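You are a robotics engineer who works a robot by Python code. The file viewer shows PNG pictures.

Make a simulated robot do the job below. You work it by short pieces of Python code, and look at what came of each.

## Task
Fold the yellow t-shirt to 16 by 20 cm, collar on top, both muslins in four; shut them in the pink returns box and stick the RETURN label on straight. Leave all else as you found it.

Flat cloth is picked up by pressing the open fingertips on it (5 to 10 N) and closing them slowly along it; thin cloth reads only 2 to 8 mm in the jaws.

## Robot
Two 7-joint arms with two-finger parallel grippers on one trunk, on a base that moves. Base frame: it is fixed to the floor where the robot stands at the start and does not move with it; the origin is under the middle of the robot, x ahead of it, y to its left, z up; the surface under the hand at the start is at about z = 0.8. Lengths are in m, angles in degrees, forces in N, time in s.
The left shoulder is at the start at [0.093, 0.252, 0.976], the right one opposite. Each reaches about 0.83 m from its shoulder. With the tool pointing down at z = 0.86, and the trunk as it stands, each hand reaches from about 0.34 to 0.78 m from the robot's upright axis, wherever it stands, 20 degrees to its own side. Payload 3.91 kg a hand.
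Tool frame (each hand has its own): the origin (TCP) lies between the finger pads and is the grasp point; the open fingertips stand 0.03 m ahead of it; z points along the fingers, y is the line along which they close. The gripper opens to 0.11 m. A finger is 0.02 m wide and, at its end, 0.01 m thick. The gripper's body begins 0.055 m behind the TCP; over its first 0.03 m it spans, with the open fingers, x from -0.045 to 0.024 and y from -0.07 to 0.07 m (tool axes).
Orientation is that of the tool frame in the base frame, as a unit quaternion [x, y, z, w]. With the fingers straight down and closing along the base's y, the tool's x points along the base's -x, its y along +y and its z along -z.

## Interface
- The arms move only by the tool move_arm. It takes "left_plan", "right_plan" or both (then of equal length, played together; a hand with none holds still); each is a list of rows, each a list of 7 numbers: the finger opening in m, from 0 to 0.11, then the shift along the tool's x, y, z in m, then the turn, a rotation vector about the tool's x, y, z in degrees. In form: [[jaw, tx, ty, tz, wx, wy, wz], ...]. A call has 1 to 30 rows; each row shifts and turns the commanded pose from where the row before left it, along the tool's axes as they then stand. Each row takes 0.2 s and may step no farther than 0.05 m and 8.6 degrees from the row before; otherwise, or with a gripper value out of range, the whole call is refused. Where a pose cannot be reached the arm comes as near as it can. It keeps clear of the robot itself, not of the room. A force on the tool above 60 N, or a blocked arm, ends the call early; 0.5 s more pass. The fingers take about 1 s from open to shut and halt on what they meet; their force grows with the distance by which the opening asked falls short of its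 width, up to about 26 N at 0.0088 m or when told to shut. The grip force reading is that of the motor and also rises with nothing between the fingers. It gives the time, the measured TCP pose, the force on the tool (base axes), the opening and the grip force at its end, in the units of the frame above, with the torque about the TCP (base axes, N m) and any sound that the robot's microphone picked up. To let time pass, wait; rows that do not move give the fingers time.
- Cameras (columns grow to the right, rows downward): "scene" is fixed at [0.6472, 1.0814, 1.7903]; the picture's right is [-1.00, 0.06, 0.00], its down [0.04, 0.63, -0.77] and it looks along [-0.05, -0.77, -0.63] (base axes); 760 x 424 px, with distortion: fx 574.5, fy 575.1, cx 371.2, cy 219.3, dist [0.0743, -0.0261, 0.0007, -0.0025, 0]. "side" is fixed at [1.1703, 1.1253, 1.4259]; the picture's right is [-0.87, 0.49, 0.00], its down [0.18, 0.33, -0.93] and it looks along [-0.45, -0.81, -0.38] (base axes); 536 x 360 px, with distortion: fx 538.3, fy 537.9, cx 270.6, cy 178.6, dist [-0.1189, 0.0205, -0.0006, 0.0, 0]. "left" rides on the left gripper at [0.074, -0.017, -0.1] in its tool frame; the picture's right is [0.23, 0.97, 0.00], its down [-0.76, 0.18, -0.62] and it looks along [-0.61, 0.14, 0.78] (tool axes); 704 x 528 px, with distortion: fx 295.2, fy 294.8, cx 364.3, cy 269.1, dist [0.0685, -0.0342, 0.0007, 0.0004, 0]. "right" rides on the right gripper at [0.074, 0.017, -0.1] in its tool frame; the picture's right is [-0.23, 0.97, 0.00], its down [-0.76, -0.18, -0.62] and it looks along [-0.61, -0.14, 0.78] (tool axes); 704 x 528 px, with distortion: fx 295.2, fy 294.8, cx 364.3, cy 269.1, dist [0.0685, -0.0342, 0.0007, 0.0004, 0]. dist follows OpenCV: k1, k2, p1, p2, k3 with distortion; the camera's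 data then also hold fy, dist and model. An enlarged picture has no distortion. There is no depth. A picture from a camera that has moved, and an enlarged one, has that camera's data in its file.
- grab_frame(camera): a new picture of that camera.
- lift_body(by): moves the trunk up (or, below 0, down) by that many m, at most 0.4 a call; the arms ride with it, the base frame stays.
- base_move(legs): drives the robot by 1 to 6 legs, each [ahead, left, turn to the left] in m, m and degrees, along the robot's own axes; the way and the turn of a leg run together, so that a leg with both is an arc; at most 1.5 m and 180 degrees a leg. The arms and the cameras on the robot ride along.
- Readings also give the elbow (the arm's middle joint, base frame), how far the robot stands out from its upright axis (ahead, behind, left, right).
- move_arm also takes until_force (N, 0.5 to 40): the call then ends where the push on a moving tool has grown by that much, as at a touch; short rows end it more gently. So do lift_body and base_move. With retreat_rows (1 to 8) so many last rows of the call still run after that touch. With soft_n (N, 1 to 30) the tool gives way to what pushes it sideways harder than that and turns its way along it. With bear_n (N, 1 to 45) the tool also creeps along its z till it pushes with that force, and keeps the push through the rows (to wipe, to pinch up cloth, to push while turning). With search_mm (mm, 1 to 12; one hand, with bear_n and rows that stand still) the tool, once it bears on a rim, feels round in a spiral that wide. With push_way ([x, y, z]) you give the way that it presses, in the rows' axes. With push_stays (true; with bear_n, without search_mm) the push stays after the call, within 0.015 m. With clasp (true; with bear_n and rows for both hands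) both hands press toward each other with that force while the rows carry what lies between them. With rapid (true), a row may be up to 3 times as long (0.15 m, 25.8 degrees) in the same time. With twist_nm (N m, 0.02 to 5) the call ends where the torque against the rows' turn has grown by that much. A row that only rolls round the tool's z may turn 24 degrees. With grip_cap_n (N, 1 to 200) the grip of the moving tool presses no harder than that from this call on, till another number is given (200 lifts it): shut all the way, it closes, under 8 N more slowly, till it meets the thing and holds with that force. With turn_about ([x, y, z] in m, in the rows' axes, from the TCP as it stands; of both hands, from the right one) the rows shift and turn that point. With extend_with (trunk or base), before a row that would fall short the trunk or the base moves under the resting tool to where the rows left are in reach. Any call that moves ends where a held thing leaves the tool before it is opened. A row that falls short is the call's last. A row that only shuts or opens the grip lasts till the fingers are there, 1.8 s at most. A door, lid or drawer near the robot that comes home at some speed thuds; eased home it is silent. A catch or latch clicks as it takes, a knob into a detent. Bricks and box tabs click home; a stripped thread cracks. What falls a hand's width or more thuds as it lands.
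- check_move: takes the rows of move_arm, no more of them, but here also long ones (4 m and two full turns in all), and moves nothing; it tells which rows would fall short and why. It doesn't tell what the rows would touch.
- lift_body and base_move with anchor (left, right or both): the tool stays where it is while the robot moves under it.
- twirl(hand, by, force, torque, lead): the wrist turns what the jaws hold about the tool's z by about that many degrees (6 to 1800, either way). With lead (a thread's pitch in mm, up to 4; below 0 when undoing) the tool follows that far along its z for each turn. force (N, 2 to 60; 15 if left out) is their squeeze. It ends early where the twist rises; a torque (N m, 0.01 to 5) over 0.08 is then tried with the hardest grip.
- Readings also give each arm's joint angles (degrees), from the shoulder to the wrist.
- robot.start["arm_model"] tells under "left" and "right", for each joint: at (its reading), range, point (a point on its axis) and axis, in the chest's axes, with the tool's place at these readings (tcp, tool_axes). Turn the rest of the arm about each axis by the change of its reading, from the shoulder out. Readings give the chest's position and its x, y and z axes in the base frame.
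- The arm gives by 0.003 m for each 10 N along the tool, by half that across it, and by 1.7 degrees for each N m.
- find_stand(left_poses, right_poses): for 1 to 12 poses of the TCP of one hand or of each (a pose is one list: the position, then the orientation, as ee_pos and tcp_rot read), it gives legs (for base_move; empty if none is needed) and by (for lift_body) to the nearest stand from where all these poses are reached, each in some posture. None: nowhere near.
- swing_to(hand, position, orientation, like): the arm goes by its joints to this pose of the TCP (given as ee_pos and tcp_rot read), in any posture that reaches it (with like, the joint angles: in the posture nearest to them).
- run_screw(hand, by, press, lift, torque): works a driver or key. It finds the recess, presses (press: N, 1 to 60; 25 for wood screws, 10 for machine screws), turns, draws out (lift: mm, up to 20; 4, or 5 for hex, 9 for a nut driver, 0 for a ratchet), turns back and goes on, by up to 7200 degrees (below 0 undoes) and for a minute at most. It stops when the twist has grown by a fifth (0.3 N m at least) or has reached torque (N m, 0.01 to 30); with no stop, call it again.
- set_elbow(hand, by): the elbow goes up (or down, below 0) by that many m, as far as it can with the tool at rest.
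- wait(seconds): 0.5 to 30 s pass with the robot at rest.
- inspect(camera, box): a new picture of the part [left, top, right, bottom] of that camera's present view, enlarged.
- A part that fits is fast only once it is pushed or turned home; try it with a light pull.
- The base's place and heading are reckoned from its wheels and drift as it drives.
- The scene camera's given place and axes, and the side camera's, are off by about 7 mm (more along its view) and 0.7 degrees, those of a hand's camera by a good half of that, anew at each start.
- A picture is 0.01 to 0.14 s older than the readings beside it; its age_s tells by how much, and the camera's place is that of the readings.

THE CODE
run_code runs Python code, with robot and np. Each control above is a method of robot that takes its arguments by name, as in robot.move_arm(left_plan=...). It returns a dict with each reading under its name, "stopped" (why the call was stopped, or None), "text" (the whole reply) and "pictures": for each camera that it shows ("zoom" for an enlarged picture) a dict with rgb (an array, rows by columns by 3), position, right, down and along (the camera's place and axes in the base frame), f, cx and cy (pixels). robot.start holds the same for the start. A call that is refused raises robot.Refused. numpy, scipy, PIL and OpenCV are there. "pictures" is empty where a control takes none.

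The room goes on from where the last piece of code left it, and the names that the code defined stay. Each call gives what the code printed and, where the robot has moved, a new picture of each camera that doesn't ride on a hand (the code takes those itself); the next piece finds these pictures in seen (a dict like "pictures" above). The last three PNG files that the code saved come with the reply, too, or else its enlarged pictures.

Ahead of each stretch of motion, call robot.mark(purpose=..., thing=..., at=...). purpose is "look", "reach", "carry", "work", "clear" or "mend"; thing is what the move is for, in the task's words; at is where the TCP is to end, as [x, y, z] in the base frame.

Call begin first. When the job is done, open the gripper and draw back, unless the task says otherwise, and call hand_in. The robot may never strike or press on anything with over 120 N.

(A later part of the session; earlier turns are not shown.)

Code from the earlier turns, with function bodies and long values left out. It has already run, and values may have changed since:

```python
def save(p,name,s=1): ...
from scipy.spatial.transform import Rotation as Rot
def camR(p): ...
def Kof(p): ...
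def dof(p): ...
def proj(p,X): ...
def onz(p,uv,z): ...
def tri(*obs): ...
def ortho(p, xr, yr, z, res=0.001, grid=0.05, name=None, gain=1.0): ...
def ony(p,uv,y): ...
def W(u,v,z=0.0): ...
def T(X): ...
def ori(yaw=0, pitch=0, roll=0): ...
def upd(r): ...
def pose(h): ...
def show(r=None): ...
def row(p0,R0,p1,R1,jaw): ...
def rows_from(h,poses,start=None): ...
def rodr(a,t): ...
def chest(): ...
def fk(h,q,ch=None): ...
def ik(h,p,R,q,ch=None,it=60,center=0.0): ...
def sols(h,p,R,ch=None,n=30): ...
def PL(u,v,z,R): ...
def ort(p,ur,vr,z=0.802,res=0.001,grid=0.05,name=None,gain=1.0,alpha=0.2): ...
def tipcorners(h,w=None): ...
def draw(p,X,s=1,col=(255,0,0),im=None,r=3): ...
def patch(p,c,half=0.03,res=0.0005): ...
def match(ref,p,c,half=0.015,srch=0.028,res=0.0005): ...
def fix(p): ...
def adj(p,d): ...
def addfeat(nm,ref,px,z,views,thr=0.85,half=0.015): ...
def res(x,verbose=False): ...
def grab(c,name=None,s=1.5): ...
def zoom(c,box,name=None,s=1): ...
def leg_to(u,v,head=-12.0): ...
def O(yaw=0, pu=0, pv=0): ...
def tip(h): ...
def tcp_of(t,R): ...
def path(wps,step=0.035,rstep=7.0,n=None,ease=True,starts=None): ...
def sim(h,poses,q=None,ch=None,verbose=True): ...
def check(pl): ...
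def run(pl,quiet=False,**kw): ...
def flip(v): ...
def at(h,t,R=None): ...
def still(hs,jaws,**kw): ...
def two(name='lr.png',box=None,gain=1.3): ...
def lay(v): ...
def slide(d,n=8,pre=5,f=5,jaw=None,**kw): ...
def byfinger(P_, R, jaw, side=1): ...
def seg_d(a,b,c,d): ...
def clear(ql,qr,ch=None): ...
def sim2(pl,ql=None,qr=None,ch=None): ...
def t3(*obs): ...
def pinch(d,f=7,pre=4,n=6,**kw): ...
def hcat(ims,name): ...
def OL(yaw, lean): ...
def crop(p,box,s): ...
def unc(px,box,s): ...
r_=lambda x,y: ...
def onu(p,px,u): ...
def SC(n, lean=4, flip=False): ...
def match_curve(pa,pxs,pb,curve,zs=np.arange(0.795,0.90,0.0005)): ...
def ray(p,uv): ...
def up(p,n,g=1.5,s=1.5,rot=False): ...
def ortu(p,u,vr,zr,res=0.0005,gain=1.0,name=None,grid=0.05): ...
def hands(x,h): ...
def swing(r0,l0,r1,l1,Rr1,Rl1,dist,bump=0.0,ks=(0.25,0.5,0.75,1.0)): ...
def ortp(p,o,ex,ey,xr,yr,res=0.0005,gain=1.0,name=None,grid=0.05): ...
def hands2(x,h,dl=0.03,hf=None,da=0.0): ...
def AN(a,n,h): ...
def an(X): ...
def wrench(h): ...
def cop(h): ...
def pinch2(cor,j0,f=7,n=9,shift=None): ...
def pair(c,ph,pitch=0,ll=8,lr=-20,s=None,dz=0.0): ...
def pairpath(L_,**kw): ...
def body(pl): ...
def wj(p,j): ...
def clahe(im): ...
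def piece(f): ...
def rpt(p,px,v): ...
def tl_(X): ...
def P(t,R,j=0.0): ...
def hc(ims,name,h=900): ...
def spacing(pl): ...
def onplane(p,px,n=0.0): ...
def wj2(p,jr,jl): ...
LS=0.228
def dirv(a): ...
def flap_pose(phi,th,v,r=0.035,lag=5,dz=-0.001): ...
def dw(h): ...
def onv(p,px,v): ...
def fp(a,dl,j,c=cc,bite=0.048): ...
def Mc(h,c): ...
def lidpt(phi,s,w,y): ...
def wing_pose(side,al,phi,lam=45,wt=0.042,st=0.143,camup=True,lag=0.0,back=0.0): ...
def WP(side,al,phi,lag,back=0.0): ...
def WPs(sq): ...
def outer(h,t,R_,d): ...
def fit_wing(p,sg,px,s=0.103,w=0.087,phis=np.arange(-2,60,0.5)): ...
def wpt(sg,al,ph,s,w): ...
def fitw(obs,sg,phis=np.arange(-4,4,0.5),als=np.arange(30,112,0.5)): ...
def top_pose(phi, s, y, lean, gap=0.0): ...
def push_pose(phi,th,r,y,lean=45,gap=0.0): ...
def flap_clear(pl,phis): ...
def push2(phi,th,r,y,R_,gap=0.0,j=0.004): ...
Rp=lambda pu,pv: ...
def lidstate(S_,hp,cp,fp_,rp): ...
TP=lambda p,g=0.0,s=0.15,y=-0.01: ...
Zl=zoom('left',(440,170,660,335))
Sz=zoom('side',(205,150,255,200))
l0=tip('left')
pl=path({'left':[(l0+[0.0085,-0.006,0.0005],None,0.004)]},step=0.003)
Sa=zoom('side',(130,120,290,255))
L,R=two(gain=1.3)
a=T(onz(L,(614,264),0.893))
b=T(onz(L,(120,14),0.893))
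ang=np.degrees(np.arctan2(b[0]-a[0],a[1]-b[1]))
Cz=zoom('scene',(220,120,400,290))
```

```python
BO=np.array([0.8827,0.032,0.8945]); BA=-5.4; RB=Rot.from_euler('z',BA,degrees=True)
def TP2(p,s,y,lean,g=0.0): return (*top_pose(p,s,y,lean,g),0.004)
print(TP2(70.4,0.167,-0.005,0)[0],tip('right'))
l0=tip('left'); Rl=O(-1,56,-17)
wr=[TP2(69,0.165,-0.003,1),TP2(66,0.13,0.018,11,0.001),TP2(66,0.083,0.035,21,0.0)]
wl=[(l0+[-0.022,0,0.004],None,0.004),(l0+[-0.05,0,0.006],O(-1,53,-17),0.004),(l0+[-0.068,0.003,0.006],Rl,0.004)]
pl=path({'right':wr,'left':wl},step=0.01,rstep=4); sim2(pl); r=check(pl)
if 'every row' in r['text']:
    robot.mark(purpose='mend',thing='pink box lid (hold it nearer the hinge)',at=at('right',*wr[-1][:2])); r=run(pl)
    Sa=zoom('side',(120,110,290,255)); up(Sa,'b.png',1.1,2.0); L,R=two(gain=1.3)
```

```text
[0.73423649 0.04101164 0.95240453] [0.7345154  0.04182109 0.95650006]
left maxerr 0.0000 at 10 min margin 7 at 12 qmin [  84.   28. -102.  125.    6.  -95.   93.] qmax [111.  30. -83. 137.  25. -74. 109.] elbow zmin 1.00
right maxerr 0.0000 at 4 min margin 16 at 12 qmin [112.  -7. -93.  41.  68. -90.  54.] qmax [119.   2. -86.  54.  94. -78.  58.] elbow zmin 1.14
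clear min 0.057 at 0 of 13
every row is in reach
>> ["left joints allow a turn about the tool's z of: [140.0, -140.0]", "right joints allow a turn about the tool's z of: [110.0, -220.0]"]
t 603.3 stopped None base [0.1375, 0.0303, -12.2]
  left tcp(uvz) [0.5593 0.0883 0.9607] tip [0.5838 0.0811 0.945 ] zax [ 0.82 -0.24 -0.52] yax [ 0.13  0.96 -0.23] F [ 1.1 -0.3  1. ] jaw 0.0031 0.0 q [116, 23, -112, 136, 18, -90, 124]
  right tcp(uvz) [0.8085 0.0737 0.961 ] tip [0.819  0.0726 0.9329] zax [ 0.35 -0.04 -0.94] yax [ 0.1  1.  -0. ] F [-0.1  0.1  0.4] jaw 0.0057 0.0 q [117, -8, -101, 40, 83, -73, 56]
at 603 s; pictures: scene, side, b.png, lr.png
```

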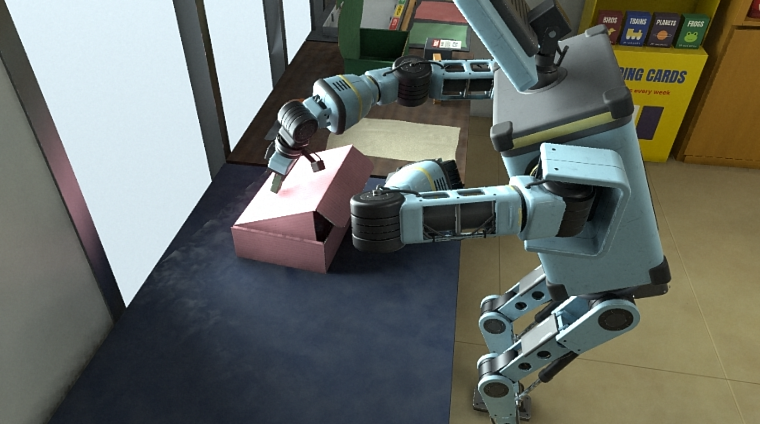

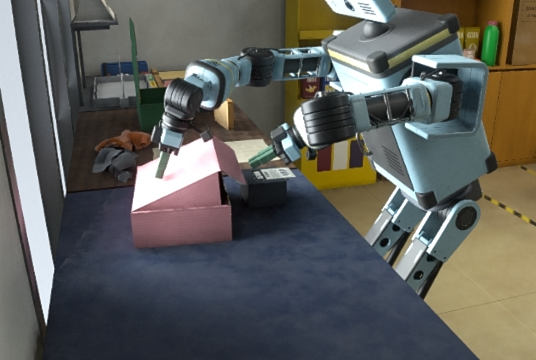

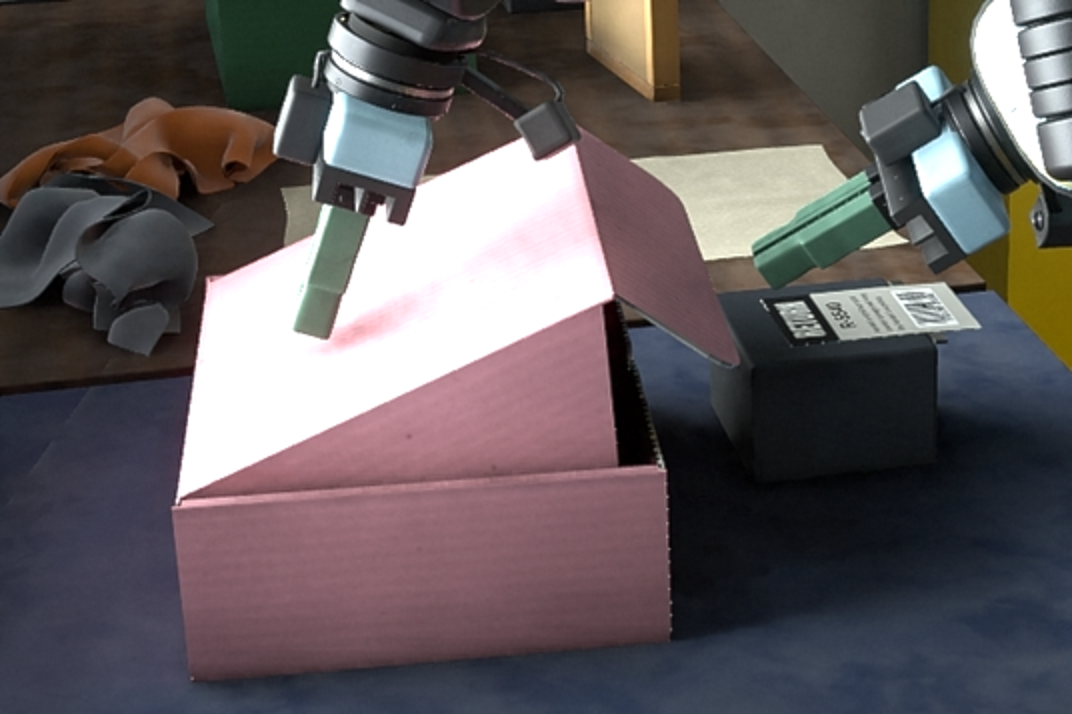

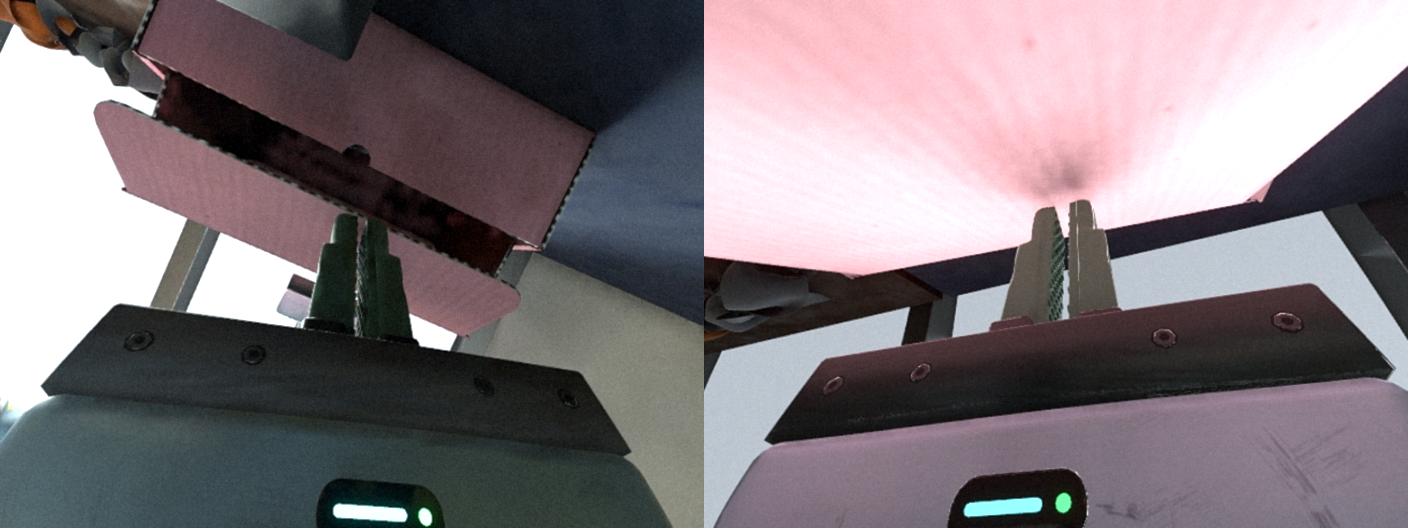

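```python
lidstate(Sa,(177,503),(614,300),(738,364),(665,470))
def rim_pose(p,pa,pb):
    a=T(onz(p,pa,0.893)); b=T(onz(p,pb,0.893)); ang=np.degrees(np.arctan2(b[0]-a[0],a[1]-b[1])); d=(b-a)/np.linalg.norm(b-a)
    fc=a+0.159*d; hc_=fc+0.231*np.array([np.cos(np.radians(ang)),np.sin(np.radians(ang)),0]); print('corner',a.round(4),'yaw %.1f'%ang,'hinge centre',hc_.round(4)); return hc_,ang
hc_,ang=rim_pose(L,(543,249),(136,52))
print('flap edge',[(BO+RB.apply(LS*dirv(69.5)+0.08*dirv(69.5+t)+[0,0.03,0])).round(4) for t in(55,58,61)],[proj(L,W(*(BO+RB.apply(LS*dirv(69.5)+0.08*dirv(69.5+t)+[0,0.03,0])))).round() for t in(55,58,61)])
Rl=pose('left')[1]
wl=[((0.588,0.083,0.918),Rl,0.004),((0.606,0.085,0.911),Rl,0.004),((0.626,0.085,0.918),Rl,0.004),((0.630,0.085,0.951),Rl,0.004)]
wr=[TP2(p,0.085,0.035,20,0.002) for p in(65,64,62,59)]
pl=path({'right':wr,'left':wl},step=0.009,rstep=4); r=check(pl)
if 'every row' in r['text']:
    robot.mark(purpose='mend',thing='pink box lid (lift it so the flap clears the wall)',at=at('left',*wl[-1][:2])); r=run(pl)
    Sa=zoom('side',(120,110,290,255)); up(Sa,'b.png',1.1,2.0); L,R=two(gain=1.3)
```

```text
hinge [0.8921 0.19   0.8987] crease [0.6802 0.19   0.977 ] flap end [0.6183 0.186  0.9346] rim [0.6594 0.198  0.8878] phi 69.7 theta 54.7
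corner [0.6696 0.2139 0.893 ] yaw -5.2 hinge centre [0.8852 0.0345 0.893 ]
flap edge [array([0.6073, 0.0882, 0.929 ]), array([0.6097, 0.0879, 0.9256]), array([0.6123, 0.0877, 0.9224])] [array([381., 216.]), array([383., 211.]), array([385., 207.])]
every row is in reach
>> ["left joints allow a turn about the tool's z of: [340.0, -150.0]", "right joints allow a turn about the tool's z of: [120.0, -220.0]"]
t 606.3 stopped None base [0.1375, 0.0303, -12.2]
  left tcp(uvz) [0.6051 0.0924 0.9671] tip [0.6296 0.0851 0.9515] zax [ 0.82 -0.25 -0.52] yax [ 0.14  0.96 -0.24] F [ 0.7 -0.1  1. ] jaw 0.0031 0.0 q [119, 26, -112, 130, 20, -80, 121]
  right tcp(uvz) [0.8124 0.0743 0.9715] tip [0.8227 0.0734 0.9434] zax [ 0.34 -0.03 -0.94] yax [0.09 1.   0.  ] F [-0.3  0.   0.7] jaw 0.0057 0.0 q [118, -9, -100, 37, 84, -74, 54]
at 606 s; pictures: scene, side, b.png, lr.png
```

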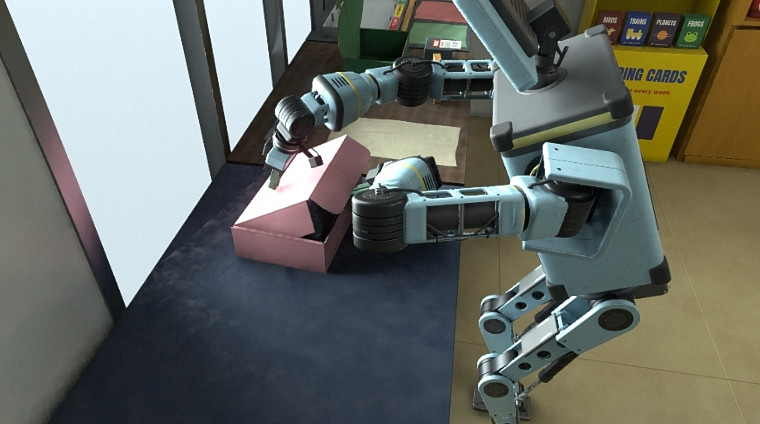

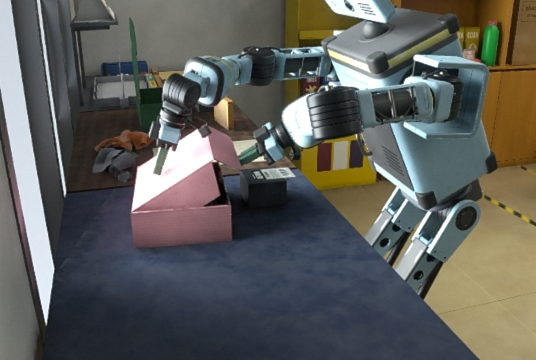

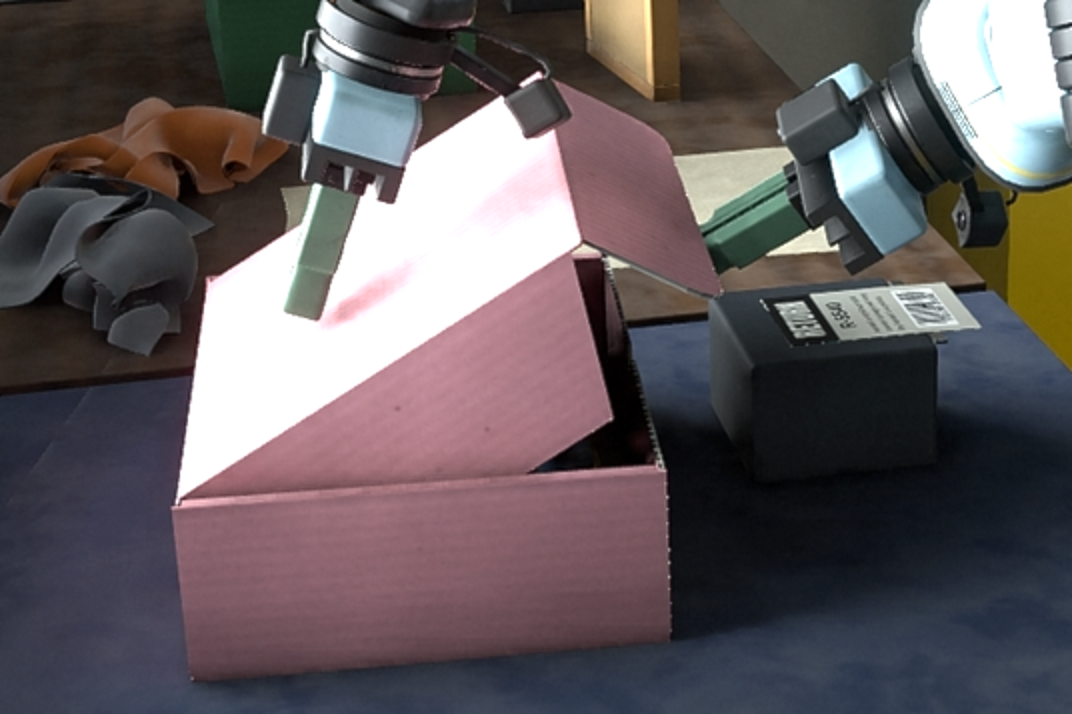

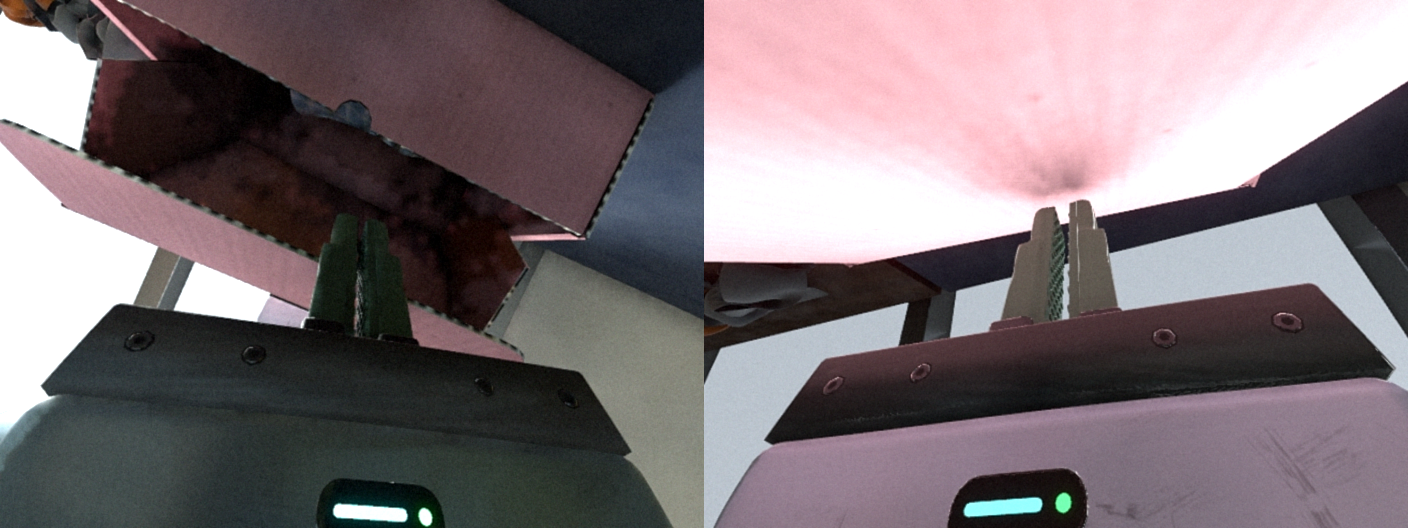

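```python
lidstate(Sa,(177,503),(582,243),(722,294),(665,470))
wl=[((0.598,0.085,0.952),Rl,0.004),((0.58,0.085,0.972),O(-1,50,-17),0.004),((0.580,0.085,1.003),O(-1,44,-17),0.004)]
pl=path({'left':wl},step=0.012,rstep=4); r=check(pl)
if 'every row' in r['text']:
    robot.mark(purpose='reach',thing='pink box lid, tuck flap',at=at('left',*wl[-1][:2])); r=run(pl,quiet=True)
    Z0={h:wrench(h) for h in('left','right')}
    r0=tip('right'); g=r0+np.array([-0.005,0,-0.014])
    robot.mark(purpose='work',thing='pink box lid (hold it down)',at=at('right',g))
    pl=path({'right':[(g,None,0.004)]},n=8,ease=False); r=run(pl,until_force=3); dw('right')
    Sa=zoom('side',(120,110,290,255)); up(Sa,'b.png',1.1,2.0)
```

```text
hinge [0.8921 0.19   0.8987] crease [0.6946 0.19   1.0076] flap end [0.6258 0.186  0.9725] rim [0.6594 0.198  0.8878] phi 61.1 theta 55.9
every row is in reach
>> ["left joints allow a turn about the tool's z of: [330.0, -110.0]"]
>> ["right joints allow a turn about the tool's z of: [120.0, -220.0]", "stopped in row 5 (right hand): the force on the tool changed by as much as was asked; the commanded pose now lies on the row's line, as far along as the tool got"]
t 610.0 stopped stopped in row 5 (right hand): the force on the tool changed by as much as was asked; the commanded pose now lies on the row's line, as far along as the tool got base [0.1375, 0.0303, -12.2]
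  left tcp(uvz) [0.5597 0.0927 1.0232] tip [0.5801 0.0848 1.0027] zax [ 0.68 -0.26 -0.68] yax [ 0.12  0.96 -0.25] F [0.8 0.1 0.9] jaw 0.0031 0.1 q [127, 28, -101, 136, 45, -80, 115]
  right tcp(uvz) [0.8105 0.0742 0.9679] tip [0.8208 0.0733 0.9398] zax [ 0.34 -0.03 -0.94] yax [0.09 1.   0.  ] F [-0.1 -0.2  0.5] jaw 0.0057 0.0 q [118, -8, -100, 38, 83, -73, 54]
right dF [ 0.06 -0.29 -0.1 ] dM [0.02  0.004 0.01 ]
at 610 s; pictures: scene, side, b.png
```

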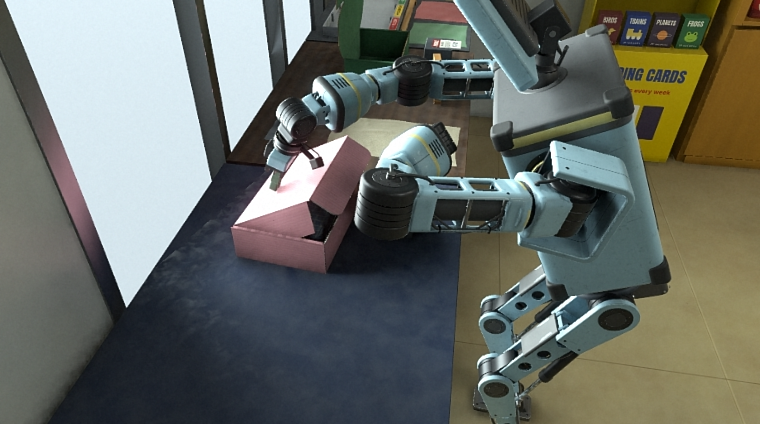

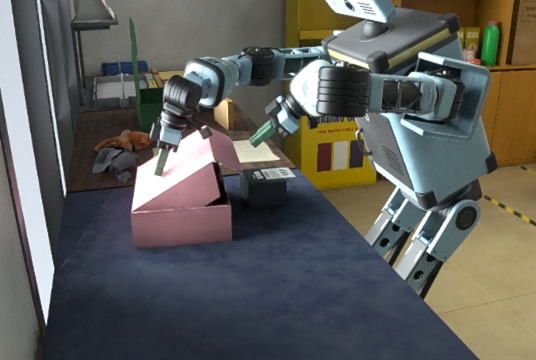

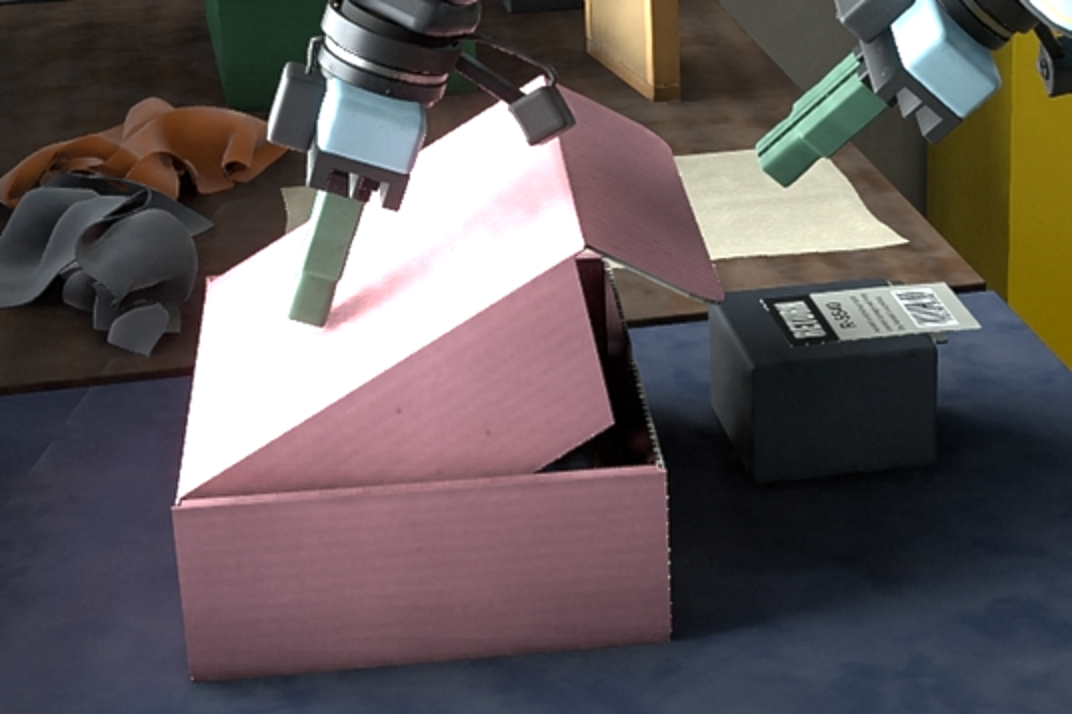

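```python
import inspect as _insp
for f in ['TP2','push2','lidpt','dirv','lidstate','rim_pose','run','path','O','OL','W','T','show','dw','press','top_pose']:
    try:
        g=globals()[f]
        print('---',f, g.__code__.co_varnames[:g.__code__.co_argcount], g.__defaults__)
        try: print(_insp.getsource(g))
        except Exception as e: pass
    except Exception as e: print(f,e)
print(BO,BA,LS)
Sc=grab('scene'); Sd=grab('side'); L=grab('left'); Rr=grab('right')
from PIL import Image
Image.fromarray(Sc['rgb']).save('a_scene.png')
Image.fromarray(np.hstack([L['rgb'],Rr['rgb']])).save('a_hands.png')
Sa=zoom('side',(120,110,290,255))
Image.fromarray(Sa['rgb']).save('a_side.png')
print(Sa['rgb'].shape)
```

```text
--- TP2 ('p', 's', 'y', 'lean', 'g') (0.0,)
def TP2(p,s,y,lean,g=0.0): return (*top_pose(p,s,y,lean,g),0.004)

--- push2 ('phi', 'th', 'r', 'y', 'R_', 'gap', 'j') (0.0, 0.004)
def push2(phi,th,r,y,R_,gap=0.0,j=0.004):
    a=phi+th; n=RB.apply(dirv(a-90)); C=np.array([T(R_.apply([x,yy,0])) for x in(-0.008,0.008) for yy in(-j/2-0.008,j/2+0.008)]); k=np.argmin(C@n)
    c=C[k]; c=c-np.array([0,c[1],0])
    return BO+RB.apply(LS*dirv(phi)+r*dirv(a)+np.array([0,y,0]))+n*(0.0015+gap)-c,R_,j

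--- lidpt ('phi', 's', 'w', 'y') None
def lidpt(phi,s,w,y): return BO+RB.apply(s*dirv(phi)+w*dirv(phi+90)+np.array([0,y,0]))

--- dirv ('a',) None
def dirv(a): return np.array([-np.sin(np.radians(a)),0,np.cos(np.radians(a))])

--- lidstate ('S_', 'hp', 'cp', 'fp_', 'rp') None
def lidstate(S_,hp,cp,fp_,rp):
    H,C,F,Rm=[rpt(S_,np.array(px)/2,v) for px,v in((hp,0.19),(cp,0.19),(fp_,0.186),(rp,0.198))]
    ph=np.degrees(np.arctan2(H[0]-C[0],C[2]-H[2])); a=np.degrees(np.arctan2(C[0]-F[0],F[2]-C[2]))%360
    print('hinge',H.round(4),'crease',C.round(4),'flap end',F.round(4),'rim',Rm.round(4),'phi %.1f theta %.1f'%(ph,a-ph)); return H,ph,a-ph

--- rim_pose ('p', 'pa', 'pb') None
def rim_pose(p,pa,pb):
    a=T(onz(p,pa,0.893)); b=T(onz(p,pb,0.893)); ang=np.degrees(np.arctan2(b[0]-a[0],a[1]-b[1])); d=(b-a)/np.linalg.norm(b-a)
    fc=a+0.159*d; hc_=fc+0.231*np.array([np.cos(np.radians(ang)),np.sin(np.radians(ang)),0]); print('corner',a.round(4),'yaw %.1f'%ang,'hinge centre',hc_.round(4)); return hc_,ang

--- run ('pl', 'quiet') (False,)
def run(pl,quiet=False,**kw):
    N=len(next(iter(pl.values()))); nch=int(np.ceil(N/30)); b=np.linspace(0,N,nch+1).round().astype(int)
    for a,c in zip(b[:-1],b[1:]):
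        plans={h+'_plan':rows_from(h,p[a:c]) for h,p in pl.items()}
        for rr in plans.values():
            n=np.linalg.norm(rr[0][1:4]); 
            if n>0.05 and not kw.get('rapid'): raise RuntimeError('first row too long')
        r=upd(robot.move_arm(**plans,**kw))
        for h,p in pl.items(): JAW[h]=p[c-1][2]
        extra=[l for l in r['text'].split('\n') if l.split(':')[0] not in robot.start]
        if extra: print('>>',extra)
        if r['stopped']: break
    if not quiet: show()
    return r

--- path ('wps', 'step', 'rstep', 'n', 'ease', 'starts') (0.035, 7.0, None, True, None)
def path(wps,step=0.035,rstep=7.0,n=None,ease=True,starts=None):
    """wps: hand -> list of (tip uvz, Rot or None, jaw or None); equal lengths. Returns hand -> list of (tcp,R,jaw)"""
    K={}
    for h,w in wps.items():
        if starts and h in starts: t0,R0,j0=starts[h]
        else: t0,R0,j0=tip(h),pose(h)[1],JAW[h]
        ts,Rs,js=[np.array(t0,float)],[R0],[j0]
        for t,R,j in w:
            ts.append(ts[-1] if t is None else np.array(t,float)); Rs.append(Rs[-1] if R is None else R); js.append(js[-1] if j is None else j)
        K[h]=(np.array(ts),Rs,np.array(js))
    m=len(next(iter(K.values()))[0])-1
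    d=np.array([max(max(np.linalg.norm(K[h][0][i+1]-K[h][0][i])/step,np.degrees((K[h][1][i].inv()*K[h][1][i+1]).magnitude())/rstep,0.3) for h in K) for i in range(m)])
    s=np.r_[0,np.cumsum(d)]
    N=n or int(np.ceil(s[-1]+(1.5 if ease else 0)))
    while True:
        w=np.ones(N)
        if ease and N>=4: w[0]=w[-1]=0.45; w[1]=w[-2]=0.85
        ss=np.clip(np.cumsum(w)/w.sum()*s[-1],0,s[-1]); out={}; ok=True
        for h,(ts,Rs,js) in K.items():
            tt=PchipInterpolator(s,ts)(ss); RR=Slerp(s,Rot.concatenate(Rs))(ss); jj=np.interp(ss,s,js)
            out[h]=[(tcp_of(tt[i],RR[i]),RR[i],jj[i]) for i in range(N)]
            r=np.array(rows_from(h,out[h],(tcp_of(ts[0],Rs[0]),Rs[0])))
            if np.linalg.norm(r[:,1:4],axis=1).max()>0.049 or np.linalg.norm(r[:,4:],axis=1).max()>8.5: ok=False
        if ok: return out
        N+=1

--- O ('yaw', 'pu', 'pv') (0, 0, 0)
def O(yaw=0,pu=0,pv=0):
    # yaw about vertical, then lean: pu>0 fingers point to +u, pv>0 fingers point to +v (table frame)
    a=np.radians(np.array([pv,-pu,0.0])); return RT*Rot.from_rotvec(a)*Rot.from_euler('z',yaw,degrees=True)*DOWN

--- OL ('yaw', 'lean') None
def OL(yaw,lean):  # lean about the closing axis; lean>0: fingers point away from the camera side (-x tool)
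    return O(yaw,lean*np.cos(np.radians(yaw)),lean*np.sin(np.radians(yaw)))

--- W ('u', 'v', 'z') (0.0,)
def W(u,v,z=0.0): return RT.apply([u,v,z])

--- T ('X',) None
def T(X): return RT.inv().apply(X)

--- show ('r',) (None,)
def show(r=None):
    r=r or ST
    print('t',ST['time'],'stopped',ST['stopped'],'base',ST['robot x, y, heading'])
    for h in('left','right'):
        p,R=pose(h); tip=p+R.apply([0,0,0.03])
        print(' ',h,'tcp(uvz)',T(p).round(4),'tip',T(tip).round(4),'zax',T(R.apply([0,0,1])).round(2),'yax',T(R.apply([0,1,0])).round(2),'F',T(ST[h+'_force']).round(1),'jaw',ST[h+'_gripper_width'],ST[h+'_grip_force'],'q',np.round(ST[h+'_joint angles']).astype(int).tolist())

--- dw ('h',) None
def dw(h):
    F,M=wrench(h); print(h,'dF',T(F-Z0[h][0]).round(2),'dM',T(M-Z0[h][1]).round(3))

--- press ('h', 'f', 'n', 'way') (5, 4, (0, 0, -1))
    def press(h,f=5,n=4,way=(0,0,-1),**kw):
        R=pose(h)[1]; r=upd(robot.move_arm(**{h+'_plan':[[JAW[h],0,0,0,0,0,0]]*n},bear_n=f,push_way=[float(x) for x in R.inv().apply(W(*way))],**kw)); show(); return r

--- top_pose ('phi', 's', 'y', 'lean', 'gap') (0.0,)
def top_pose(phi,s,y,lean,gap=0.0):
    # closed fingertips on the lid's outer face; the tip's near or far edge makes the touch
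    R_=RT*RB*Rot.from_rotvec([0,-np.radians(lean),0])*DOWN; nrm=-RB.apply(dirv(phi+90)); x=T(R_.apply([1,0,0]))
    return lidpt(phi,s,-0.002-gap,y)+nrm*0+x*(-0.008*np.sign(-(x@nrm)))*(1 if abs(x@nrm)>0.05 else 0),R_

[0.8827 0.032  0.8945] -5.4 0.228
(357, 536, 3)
at 610 s; pictures: a_scene.png, a_hands.png, a_side.png
```

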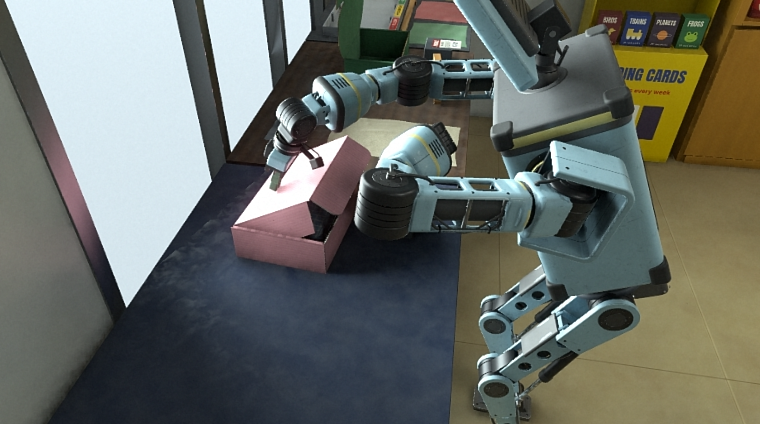

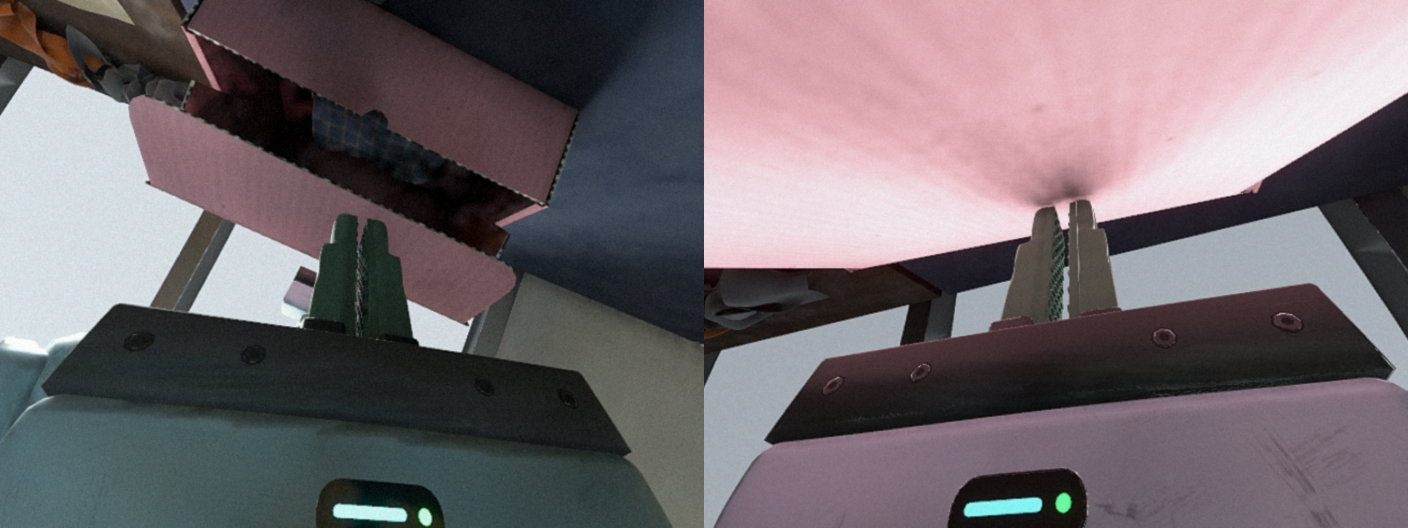

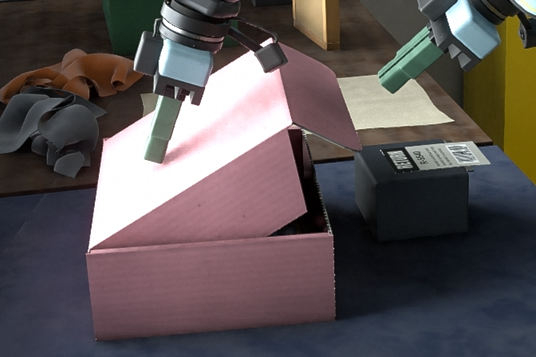

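```python
show()
t0=tip('right'); R0=pose('right')[1]
t1=t0+np.array([-0.008,0.0,-0.0035]); t2=t0+np.array([-0.030,0.001,-0.0045])
pl=path({'right':[(t1,None,None),(t2,None,None)]},step=0.006)
print(len(pl['right'])); check(pl)
robot.mark(purpose='work',thing='pink returns box lid',at=[float(x) for x in pl['right'][-1][0]])
r=run(pl,until_force=14)
L=grab('left'); Rr=grab('right')
Sa=zoom('side',(120,110,290,255))
Image.fromarray(L['rgb']).save('a_left.png')
up(Sa,'a_side.png',1.2,2)
```

```text
t 610.0 stopped stopped in row 5 (right hand): the force on the tool changed by as much as was asked; the commanded pose now lies on the row's line, as far along as the tool got base [0.1375, 0.0303, -12.2]
  left tcp(uvz) [0.5597 0.0927 1.0232] tip [0.5801 0.0848 1.0027] zax [ 0.68 -0.26 -0.68] yax [ 0.12  0.96 -0.25] F [0.8 0.1 0.9] jaw 0.0031 0.1 q [127, 28, -101, 136, 45, -80, 115]
  right tcp(uvz) [0.8105 0.0742 0.9679] tip [0.8208 0.0733 0.9398] zax [ 0.34 -0.03 -0.94] yax [0.09 1.   0.  ] F [-0.1 -0.2  0.5] jaw 0.0057 0.0 q [118, -8, -100, 38, 83, -73, 54]
7
every row is in reach
>> ["right joints allow a turn about the tool's z of: [110.0, -230.0]"]
t 611.8 stopped None base [0.1375, 0.0303, -12.2]
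  left tcp(uvz) [0.5597 0.0928 1.0232] tip [0.5802 0.085  1.0027] zax [ 0.68 -0.26 -0.68] yax [ 0.12  0.96 -0.25] F [ 0.9 -0.   1. ] jaw 0.0031 0.0 q [127, 28, -101, 136, 45, -80, 115]
  right tcp(uvz) [0.7808 0.0749 0.9638] tip [0.7912 0.0739 0.9357] zax [ 0.35 -0.03 -0.94] yax [0.09 1.   0.  ] F [1.4 0.2 2.7] jaw 0.0055 0.1 q [119, -2, -100, 54, 81, -74, 64]
at 612 s; pictures: scene, side, a_left.png, a_side.png
```

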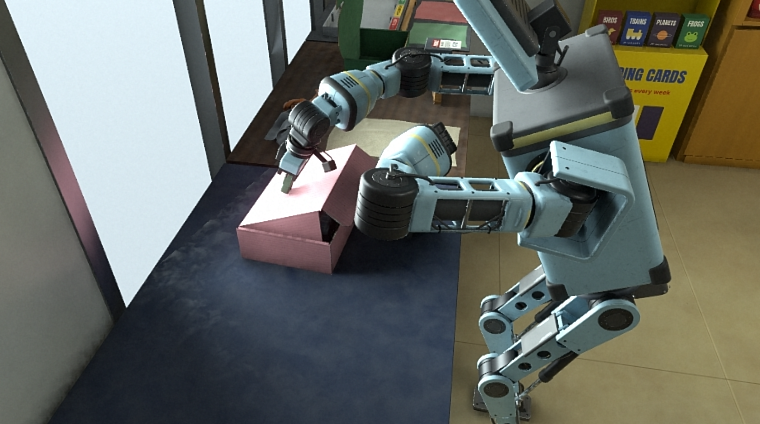

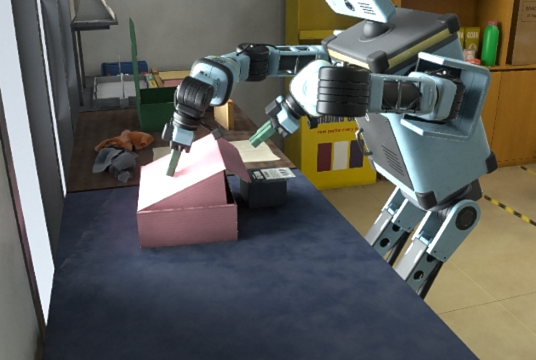

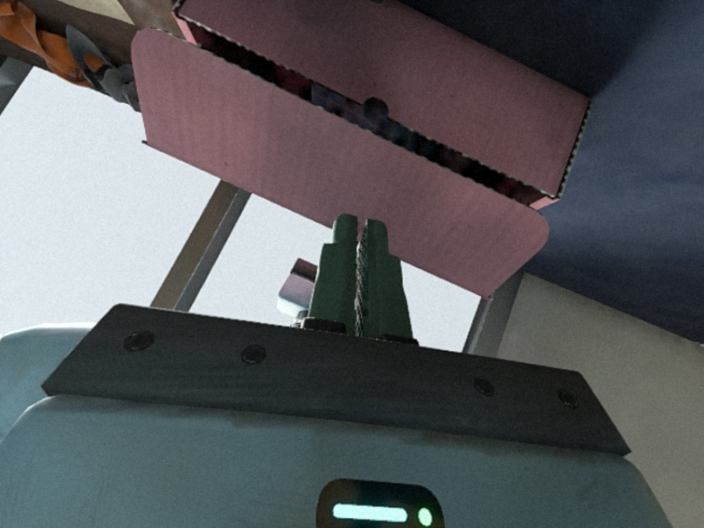

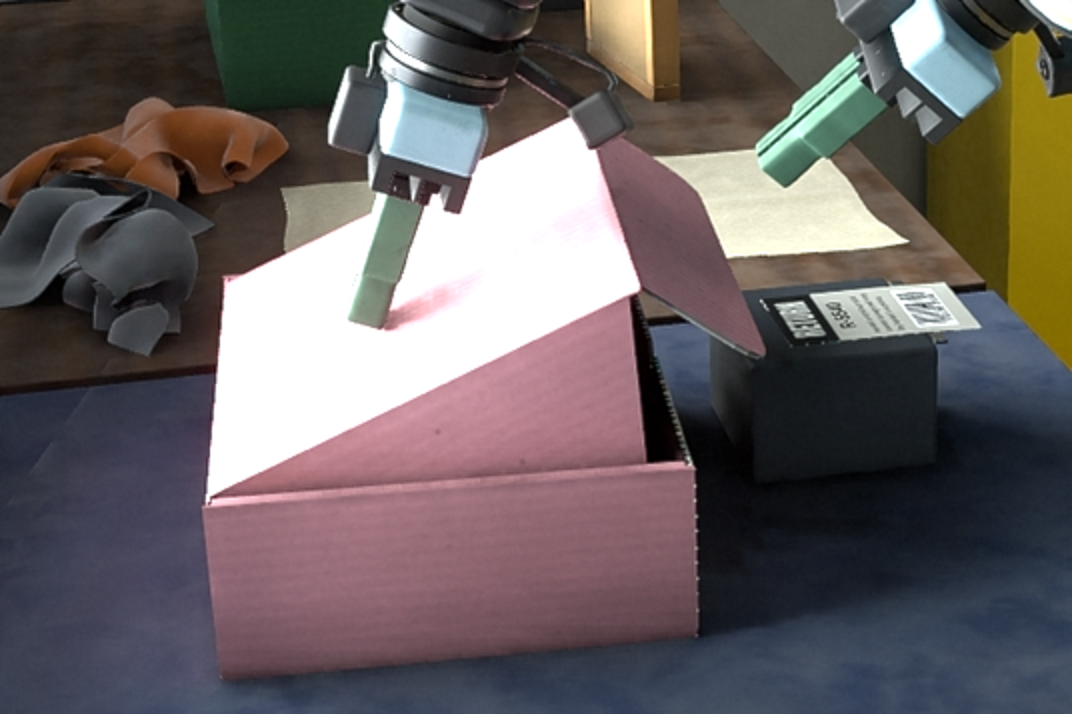

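```python
H,ph,th=lidstate(Sa,(207,503),(640,289),(763,355),(694,466))
up(L,'a_left.png',1.8,2)
hc,ang=rim_pose(L,(560,198),(178,14))
```

```text
hinge [0.8785 0.19   0.8968] crease [0.6673 0.19   0.9812] flap end [0.6055 0.186  0.9379] rim [0.6447 0.198  0.888 ] phi 68.2 theta 56.8
corner [0.6536 0.2122 0.893 ] yaw -4.5 hinge centre [0.8716 0.0357 0.893 ]
at 612 s; pictures: a_left.png
```

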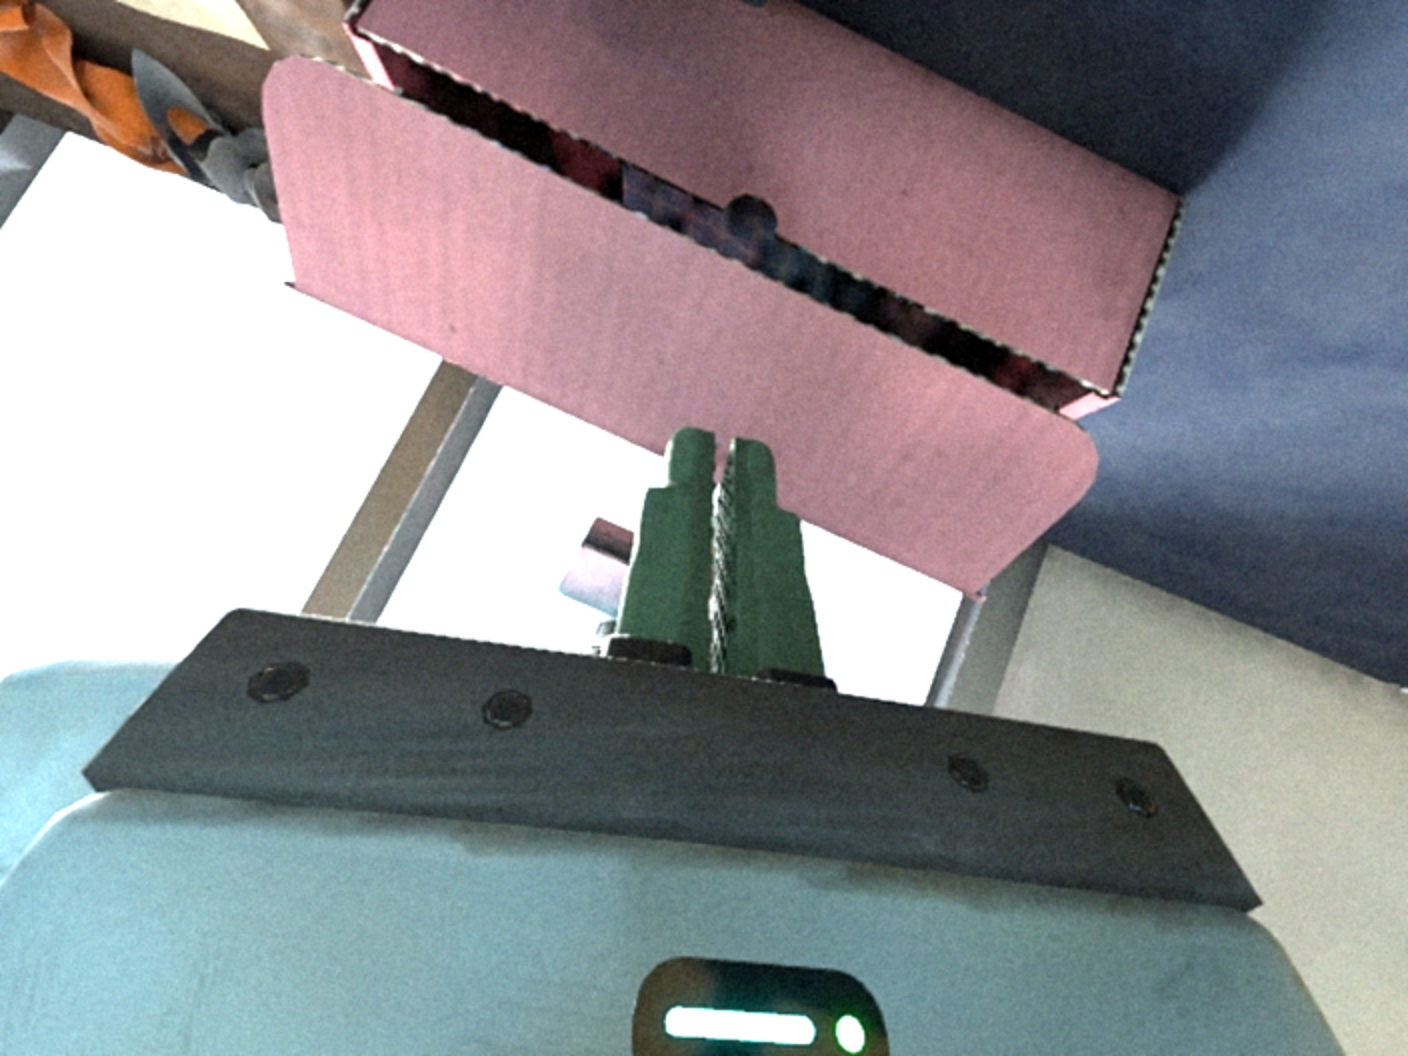

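```python
from scipy.optimize import least_squares
def boxm(x):
    hu,hv,ya,ph,th,fl=x[:6]; R_=Rot.from_euler('z',ya,degrees=True); B=np.array([hu,hv,0.8945])
    f=lambda p:B+R_.apply(p)
    cr=lambda y:f(LS*dirv(ph)+np.array([0,y,0]))
    ed=lambda y:f(LS*dirv(ph)+fl*dirv(ph+th)+np.array([0,y,0]))
    rim=lambda y,z=-0.0015:f(np.array([-0.231,y,z]))
    return cr,ed,rim
def pj(p,X): return np.array(proj(p,W(*X))).ravel()[:2]
def dl(p,A,B,px):
    pts=np.array([pj(p,A+(B-A)*t) for t in np.linspace(0,1,41)]); d=np.linalg.norm(pts-px,axis=1); k=min(max(np.argmin(d),1),39); t=pts[k+1]-pts[k-1]; t/=np.linalg.norm(t); e=px-pts[k]; return t[0]*e[1]-t[1]*e[0]
def res(x):
    cr,ed,rim=boxm(x); w=x[6]; o=[]
    o+=list(pj(L,cr(w))-np.array([985,598])/2); o+=list(pj(L,cr(-w))-np.array([287,285])/2)
    for px in((330,63),(700,243),(1060,417)): o.append(dl(L,ed(-0.15),ed(0.15),np.array(px)/2))
    o+=list(pj(L,rim(0.1585))-np.array([1118,396])/2); o+=list(pj(L,rim(-0.1585))-np.array([345,25])/2)
    o+=list(pj(L,rim(0.1585,x[7]))-np.array([1182,197])/2)
    o.append((x[5]-0.08)/0.001); o.append((w-0.151)/0.001); o.append((x[7]+0.093)/0.001)
    return o
s=least_squares(res,[0.8716,0.0357,-4.5,68,57,0.08,0.151,-0.093]); print(s.x.round(4),np.round(s.fun,1))
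cr,ed,rim=boxm(s.x); print(cr(0.02).round(4),ed(0.02).round(4),rim(0.02).round(4))
```

```text
[ 8.71700e-01  3.46000e-02 -4.42710e+00  6.66955e+01  6.02198e+01
  8.00000e-02  1.48400e-01 -9.38000e-02] [-0.6  0.6 -1.7 -1.2 -0.7 -0.8  1.5 -1.1 -0.8  2.1  0.2  1.4  1.3  0.
 -2.6 -0.8]
[0.6645 0.0707 0.9847] [0.6007 0.0757 0.9366] [0.6429 0.0724 0.893 ]
at 612 s; pictures: none, as the robot has not moved
```

```python
BO=np.array([0.8717,0.0346,0.8945]); BA=-4.43; RB=Rot.from_euler('z',BA,degrees=True)
RL=O(-3,46,-15); PH=66.7; YL=0.022
w=[push2(PH,60,0.071,YL,RL,0.012)]
for th_,r_ in((64,0.070),(74,0.068),(84,0.065),(93,0.0625)): w.append(push2(PH,th_,r_,YL,RL))
for a in w: print(a[0].round(4))
pl=path({'left':w},step=0.009)
print(len(pl['left'])); check(pl)
Z0['left']=wrench('left'); Z0['right']=wrench('right')
robot.mark(purpose='work',thing='pink returns box tuck flap',at=[float(x) for x in pl['left'][-1][0]])
r=run(pl)
dw('left'); dw('right')
L=grab('left'); Sa=zoom('side',(120,110,290,255))
up(L,'a_left.png',1.8,2); up(Sa,'a_side.png',1.2,2)
```

```text
[0.604  0.0777 0.9608]
[0.6149 0.0769 0.9479]
[0.6136 0.0761 0.9292]
[0.6247 0.0753 0.9249]
[0.6347 0.0745 0.9228]
14
every row is in reach
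>> ["left joints allow a turn about the tool's z of: [330.0, -150.0]"]
t 615.1 stopped None base [0.1375, 0.0303, -12.2]
  left tcp(uvz) [0.6132 0.0812 0.9433] tip [0.6346 0.0741 0.9235] zax [ 0.71 -0.23 -0.66] yax [ 0.14  0.97 -0.2 ] F [-0.7  0.3  2.1] jaw 0.0031 0.1 q [118, 24, -110, 124, 31, -73, 113]
  right tcp(uvz) [0.7805 0.0748 0.9633] tip [0.7908 0.0739 0.9352] zax [ 0.34 -0.03 -0.94] yax [0.1 1.  0. ] F [-0.1 -0.1  0.6] jaw 0.0057 0.1 q [119, -2, -100, 54, 81, -74, 64]
left dF [-1.59  0.28  1.1 ] dM [ 0.016 -0.027  0.05 ]
right dF [-1.47 -0.31 -2.1 ] dM [-0.016  0.027 -0.02 ]
at 615 s; pictures: scene, side, a_left.png, a_side.png
```

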